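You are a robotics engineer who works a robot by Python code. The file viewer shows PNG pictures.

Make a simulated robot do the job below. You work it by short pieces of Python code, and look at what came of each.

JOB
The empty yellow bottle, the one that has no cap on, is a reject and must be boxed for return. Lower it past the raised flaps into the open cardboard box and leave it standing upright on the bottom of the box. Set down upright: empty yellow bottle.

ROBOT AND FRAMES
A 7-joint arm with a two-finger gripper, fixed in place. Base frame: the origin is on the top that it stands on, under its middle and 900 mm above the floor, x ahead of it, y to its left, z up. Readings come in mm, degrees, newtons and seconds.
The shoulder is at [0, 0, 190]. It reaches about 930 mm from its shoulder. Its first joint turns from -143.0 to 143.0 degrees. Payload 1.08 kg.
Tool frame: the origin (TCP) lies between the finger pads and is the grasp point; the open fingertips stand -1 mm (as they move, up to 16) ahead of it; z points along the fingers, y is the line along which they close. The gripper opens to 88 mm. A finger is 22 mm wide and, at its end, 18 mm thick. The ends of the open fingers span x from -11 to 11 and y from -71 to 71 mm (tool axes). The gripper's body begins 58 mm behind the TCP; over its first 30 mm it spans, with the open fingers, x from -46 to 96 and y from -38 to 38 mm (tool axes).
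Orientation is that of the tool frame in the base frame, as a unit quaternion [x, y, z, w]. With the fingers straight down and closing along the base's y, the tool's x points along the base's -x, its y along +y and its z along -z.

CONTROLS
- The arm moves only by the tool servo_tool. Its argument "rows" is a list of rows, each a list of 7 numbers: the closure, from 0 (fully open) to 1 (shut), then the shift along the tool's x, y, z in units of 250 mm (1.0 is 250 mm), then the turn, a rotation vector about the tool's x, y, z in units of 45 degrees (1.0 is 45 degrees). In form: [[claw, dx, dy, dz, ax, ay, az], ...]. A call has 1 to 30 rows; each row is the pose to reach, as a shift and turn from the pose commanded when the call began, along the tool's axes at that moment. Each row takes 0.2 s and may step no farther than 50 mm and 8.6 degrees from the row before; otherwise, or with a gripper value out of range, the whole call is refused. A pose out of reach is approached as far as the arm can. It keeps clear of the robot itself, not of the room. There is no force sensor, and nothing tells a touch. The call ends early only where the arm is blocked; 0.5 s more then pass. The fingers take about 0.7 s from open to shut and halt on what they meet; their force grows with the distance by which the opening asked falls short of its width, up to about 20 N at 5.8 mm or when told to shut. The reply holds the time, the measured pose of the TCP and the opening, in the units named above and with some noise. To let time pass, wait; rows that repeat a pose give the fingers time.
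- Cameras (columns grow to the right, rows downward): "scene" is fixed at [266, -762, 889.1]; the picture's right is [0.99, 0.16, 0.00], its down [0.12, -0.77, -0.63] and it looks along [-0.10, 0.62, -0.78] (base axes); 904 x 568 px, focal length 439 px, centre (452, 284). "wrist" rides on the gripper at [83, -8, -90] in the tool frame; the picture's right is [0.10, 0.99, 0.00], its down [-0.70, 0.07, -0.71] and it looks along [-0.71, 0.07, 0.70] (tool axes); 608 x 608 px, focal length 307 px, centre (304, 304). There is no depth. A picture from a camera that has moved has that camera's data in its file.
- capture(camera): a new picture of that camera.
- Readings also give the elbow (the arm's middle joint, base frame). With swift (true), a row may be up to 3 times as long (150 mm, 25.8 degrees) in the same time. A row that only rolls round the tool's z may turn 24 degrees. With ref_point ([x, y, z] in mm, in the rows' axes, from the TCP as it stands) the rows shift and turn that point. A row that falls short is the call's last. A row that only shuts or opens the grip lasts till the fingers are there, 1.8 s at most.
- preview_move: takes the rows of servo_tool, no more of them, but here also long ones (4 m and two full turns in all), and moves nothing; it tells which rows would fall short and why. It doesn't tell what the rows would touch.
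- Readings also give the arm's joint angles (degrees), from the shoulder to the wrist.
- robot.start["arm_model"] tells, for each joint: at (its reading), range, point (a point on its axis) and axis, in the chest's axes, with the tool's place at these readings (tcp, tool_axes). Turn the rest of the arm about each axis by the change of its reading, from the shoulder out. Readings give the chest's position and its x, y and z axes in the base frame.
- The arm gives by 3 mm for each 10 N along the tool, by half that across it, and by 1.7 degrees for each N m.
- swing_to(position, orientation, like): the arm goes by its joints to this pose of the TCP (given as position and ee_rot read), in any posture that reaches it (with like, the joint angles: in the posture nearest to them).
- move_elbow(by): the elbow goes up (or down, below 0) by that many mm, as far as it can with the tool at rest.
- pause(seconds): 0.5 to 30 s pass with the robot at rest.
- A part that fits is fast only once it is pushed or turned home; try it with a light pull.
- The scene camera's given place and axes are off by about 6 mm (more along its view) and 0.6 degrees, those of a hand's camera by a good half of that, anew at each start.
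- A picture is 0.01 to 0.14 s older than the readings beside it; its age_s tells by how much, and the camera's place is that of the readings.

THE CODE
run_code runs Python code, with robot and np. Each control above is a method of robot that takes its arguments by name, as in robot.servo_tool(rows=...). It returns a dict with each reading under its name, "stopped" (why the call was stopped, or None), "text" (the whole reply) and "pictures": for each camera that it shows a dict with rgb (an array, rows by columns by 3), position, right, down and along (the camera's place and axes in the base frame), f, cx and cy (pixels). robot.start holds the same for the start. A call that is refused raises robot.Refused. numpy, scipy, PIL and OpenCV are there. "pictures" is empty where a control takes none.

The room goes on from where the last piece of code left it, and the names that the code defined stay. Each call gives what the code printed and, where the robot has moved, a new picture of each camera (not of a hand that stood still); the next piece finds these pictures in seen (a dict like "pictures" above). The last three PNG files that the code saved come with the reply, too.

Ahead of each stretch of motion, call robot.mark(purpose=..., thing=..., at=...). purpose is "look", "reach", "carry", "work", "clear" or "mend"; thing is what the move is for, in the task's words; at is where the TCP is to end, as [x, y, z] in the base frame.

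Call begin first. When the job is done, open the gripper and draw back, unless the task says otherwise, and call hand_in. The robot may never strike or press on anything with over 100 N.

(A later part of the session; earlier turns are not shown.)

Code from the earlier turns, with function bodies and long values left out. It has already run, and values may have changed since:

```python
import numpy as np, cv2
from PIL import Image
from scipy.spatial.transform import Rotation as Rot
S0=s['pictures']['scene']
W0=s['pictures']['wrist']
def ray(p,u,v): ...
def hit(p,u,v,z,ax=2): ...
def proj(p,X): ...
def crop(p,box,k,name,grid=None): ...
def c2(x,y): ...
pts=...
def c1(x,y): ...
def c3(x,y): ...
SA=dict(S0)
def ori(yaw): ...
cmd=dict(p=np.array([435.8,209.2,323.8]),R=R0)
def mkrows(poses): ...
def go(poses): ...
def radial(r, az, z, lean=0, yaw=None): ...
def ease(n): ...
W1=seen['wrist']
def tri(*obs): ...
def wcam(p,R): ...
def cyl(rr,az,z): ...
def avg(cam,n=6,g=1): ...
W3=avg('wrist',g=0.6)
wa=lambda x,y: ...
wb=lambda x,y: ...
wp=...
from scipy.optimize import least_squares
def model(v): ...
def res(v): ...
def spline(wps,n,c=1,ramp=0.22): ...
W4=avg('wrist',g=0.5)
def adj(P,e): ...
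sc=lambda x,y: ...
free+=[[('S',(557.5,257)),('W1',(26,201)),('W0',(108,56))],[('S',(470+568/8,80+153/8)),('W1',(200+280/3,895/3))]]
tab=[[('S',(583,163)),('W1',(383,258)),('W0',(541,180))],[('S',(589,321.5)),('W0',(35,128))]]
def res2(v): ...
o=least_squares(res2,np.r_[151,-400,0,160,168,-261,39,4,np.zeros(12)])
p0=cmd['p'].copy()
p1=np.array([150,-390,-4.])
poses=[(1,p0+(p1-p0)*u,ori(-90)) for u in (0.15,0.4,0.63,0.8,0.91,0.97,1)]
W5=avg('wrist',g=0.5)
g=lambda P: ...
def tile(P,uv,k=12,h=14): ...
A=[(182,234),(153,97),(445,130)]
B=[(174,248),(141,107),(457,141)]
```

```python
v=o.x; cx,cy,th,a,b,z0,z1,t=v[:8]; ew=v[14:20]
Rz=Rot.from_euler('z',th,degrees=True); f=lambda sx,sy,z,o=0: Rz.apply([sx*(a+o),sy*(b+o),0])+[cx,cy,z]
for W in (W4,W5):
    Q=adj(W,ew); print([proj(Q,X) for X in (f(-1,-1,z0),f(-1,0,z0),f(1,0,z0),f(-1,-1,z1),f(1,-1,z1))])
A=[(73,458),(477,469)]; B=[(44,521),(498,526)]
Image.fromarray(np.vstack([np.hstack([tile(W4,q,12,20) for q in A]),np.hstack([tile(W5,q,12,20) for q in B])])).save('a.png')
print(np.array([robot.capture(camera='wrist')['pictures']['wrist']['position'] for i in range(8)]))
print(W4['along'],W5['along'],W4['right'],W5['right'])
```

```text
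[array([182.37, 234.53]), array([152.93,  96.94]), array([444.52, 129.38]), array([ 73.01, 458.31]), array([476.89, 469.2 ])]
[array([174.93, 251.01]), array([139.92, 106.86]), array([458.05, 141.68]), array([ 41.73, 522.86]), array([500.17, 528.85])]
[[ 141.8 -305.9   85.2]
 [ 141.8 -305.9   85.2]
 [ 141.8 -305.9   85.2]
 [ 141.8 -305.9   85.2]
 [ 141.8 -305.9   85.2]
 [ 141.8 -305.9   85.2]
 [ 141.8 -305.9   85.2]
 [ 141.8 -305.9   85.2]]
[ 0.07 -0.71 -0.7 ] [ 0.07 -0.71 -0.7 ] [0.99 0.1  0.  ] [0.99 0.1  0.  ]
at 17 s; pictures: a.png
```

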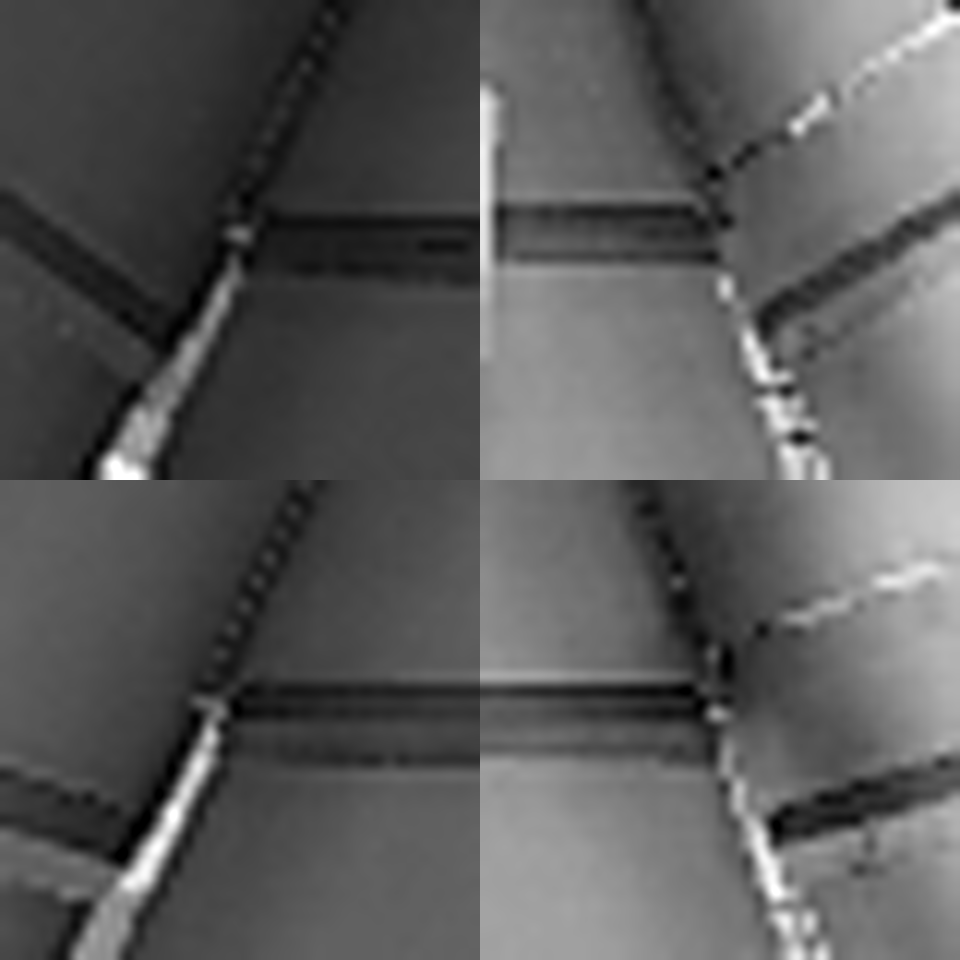

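```python
p0=cmd['p'].copy(); p1=np.array([150,-390,-10.])
poses=[(1,p0+(p1-p0)*u,ori(-90)) for u in (0.4,0.8,1)]
robot.mark(purpose='carry',thing='empty yellow bottle',at=p1.tolist())
r=go(poses)
W6=avg('wrist',g=0.5)
print(W6['position'])
Image.fromarray(np.dstack([g(W5),g(W6),g(W6)])).resize((1216,1216),Image.BICUBIC).save('a.png')
def foldv(W,u0=90,u1=170,v0=440,v1=560):
    a=g(W)[v0:v1,u0:u1].astype(float).mean(1); d=np.diff(cv2.GaussianBlur(a[:,None],(1,5),1)[:,0]); i=d.argmin()
    return v0+i+0.5*(d[i-1]-d[i+1])/(d[i-1]-2*d[i]+d[i+1])
print([foldv(W) for W in (W4,W5,W6)])
```

```text
clock: 18.1
position: [150.4, -390.6, -10.0]
ee_rot: [0.707, 0.707, 0.0, 0.001]
grip_width: 44.9
joint angles: [63.9, 21.7, 5.9, 23.5, -13.8, 7.0, 28.4]
elbow: [119.1, -337.1, 377.7]
joints allow a turn about the tool's z of: [160.0, -210.0]
chest position: [-0.4, 0.4, 275.0]
chest axes: [[1.0, 0.0, 0.0], [0.0, 1.0, 0.0], [0.0, 0.0, 1.0]]
stopped None
[ 140.9 -306.2   79.8]
[np.float64(456.05720059053533), np.float64(517.7760164388407), np.float64(526.0092561733852)]
at 18 s; pictures: scene, wrist, a.png
```

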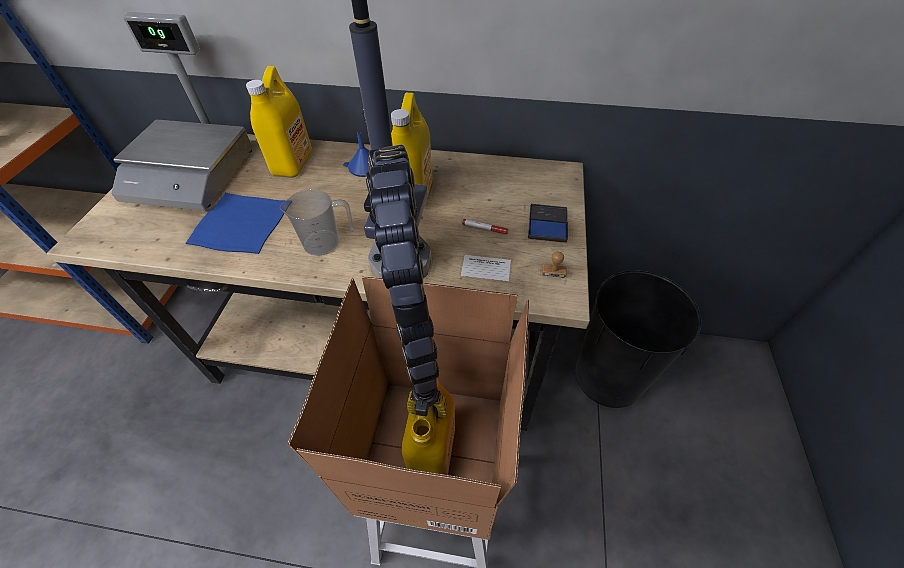

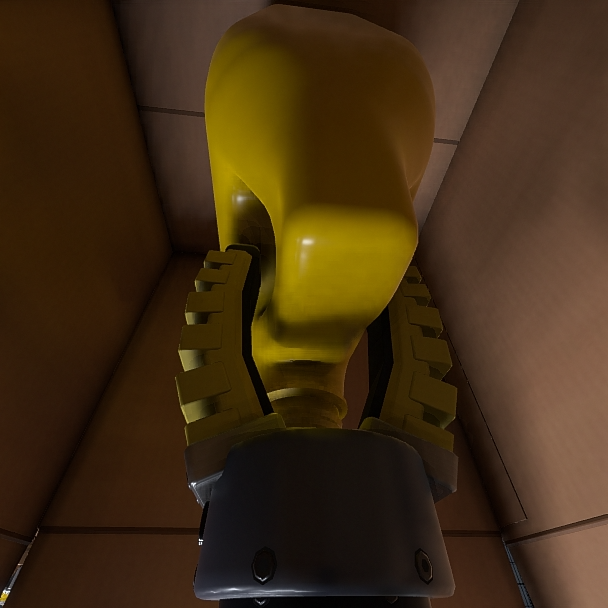

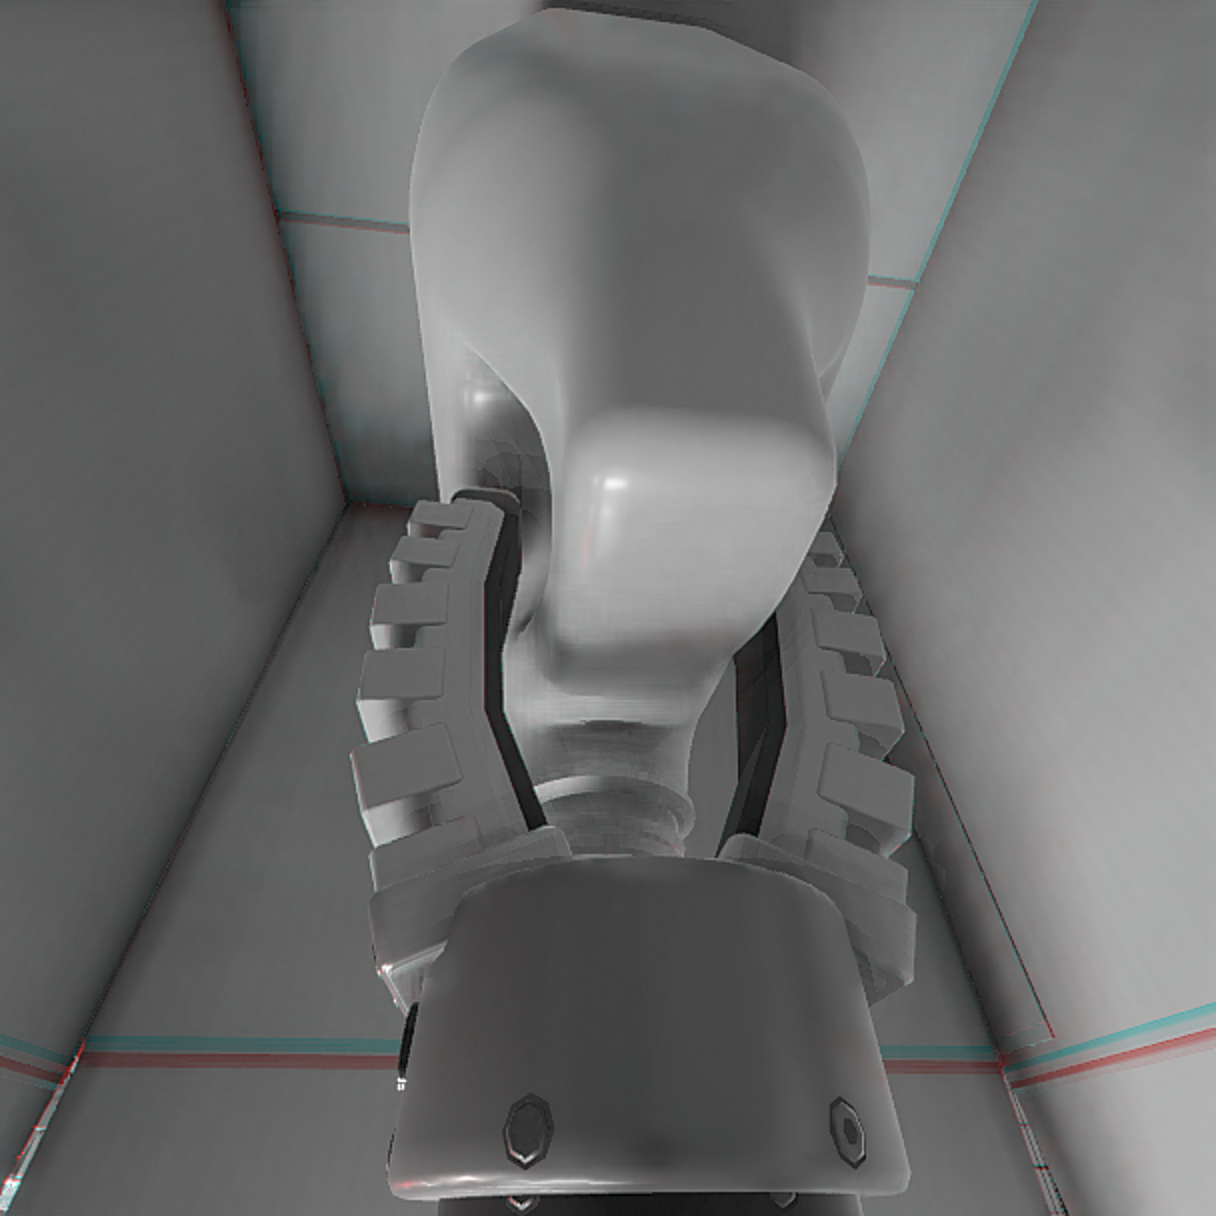

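```python
p0=cmd['p'].copy(); p1=np.array([150,-390,320.])
poses=[(0,p0,ori(-90))]+[(0,p0+(p1-p0)*u,ori(-90)) for u in ease(12)]
print(robot.preview_move(rows=mkrows(poses))['text'])
robot.mark(purpose='clear',thing='empty yellow bottle',at=p1.tolist())
r=go(poses)
W7=avg('wrist',g=0.7); S7=avg('scene')
crop(S7,(280,260,540,545),4,'a.png')
Image.fromarray(cv2.absdiff(S7['rgb'],SA['rgb'])*2).save('b.png')
```

```text
every row is in reach
clock: 21.5
position: [150.1, -388.5, 318.4]
ee_rot: [0.707, 0.707, 0.0, 0.001]
grip_width: 87.6
joint angles: [61.2, 8.3, 6.4, 19.4, -11.9, 25.7, 26.0]
elbow: [77.1, -231.6, 604.7]
joints allow a turn about the tool's z of: [160.0, -210.0]
chest position: [-0.4, 0.4, 275.0]
chest axes: [[1.0, 0.0, 0.0], [0.0, 1.0, 0.0], [0.0, 0.0, 1.0]]
stopped None
at 22 s; pictures: scene, wrist, a.png, b.png
```

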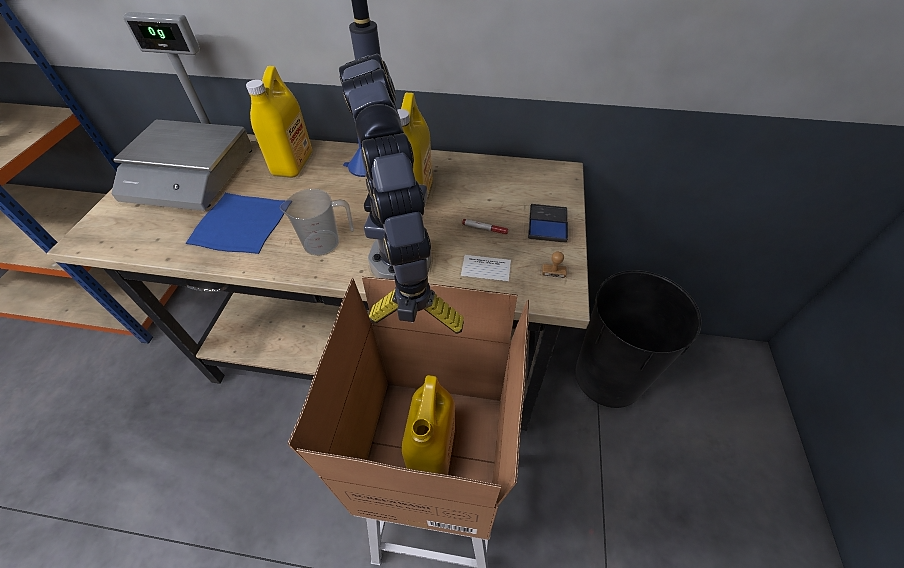

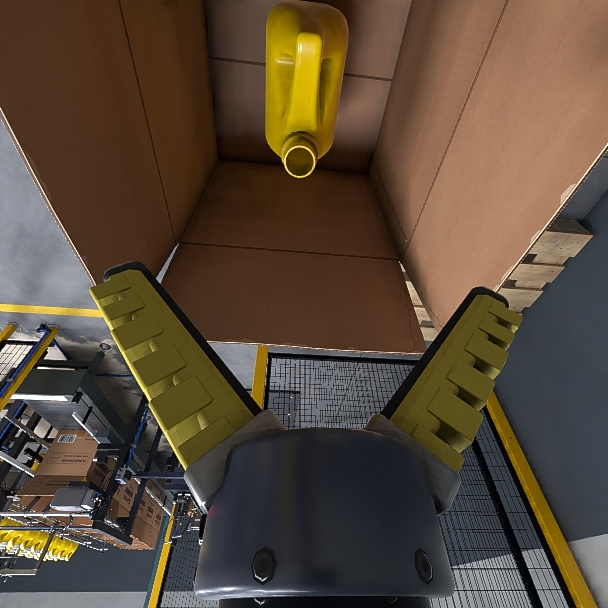

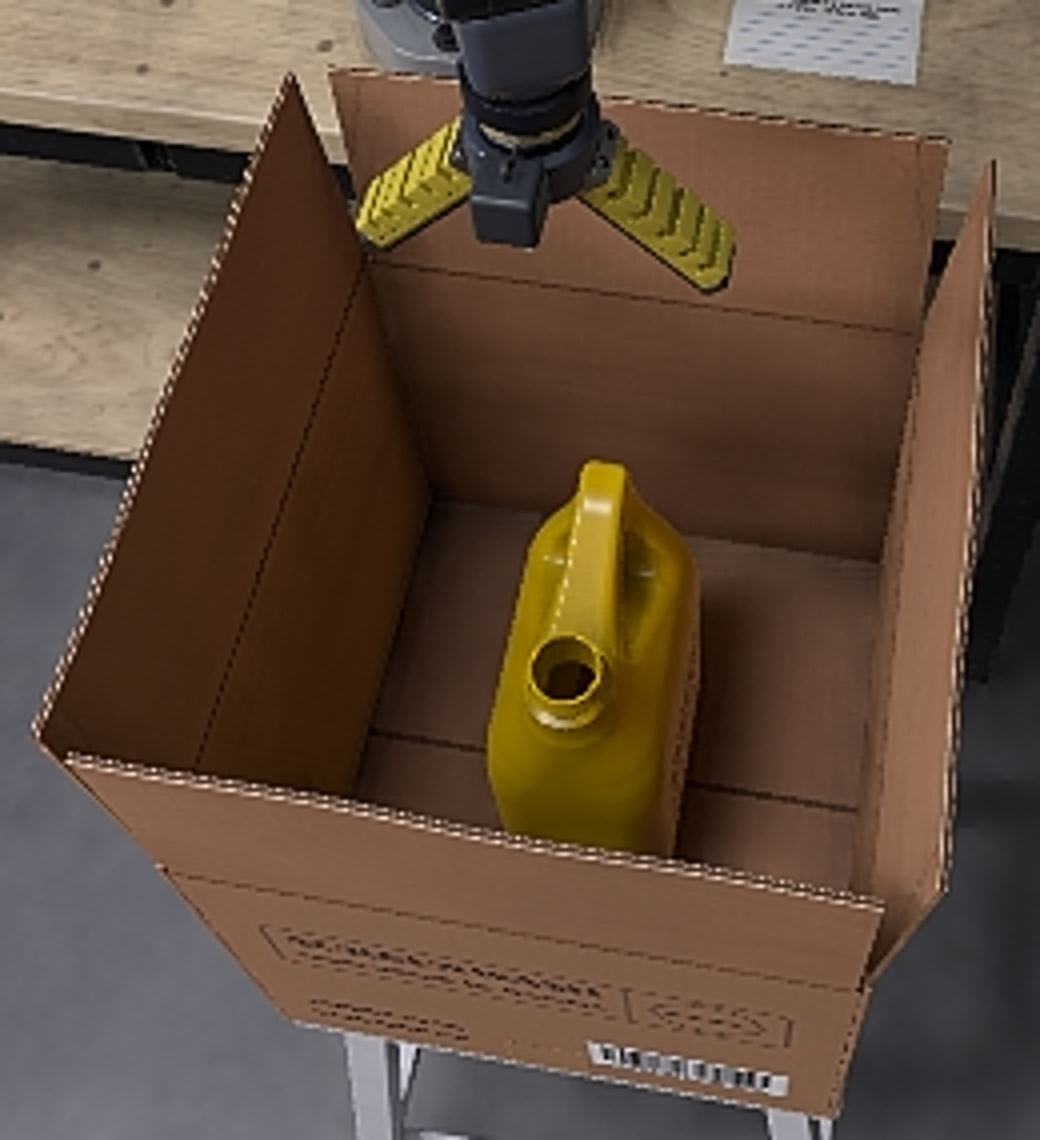

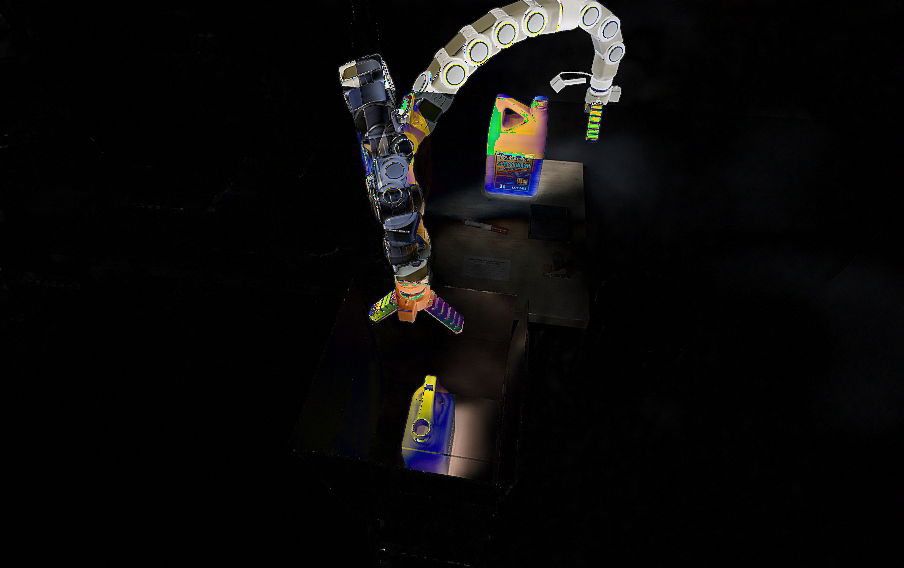

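Request:
hand_in()

```text
Handed in.
```

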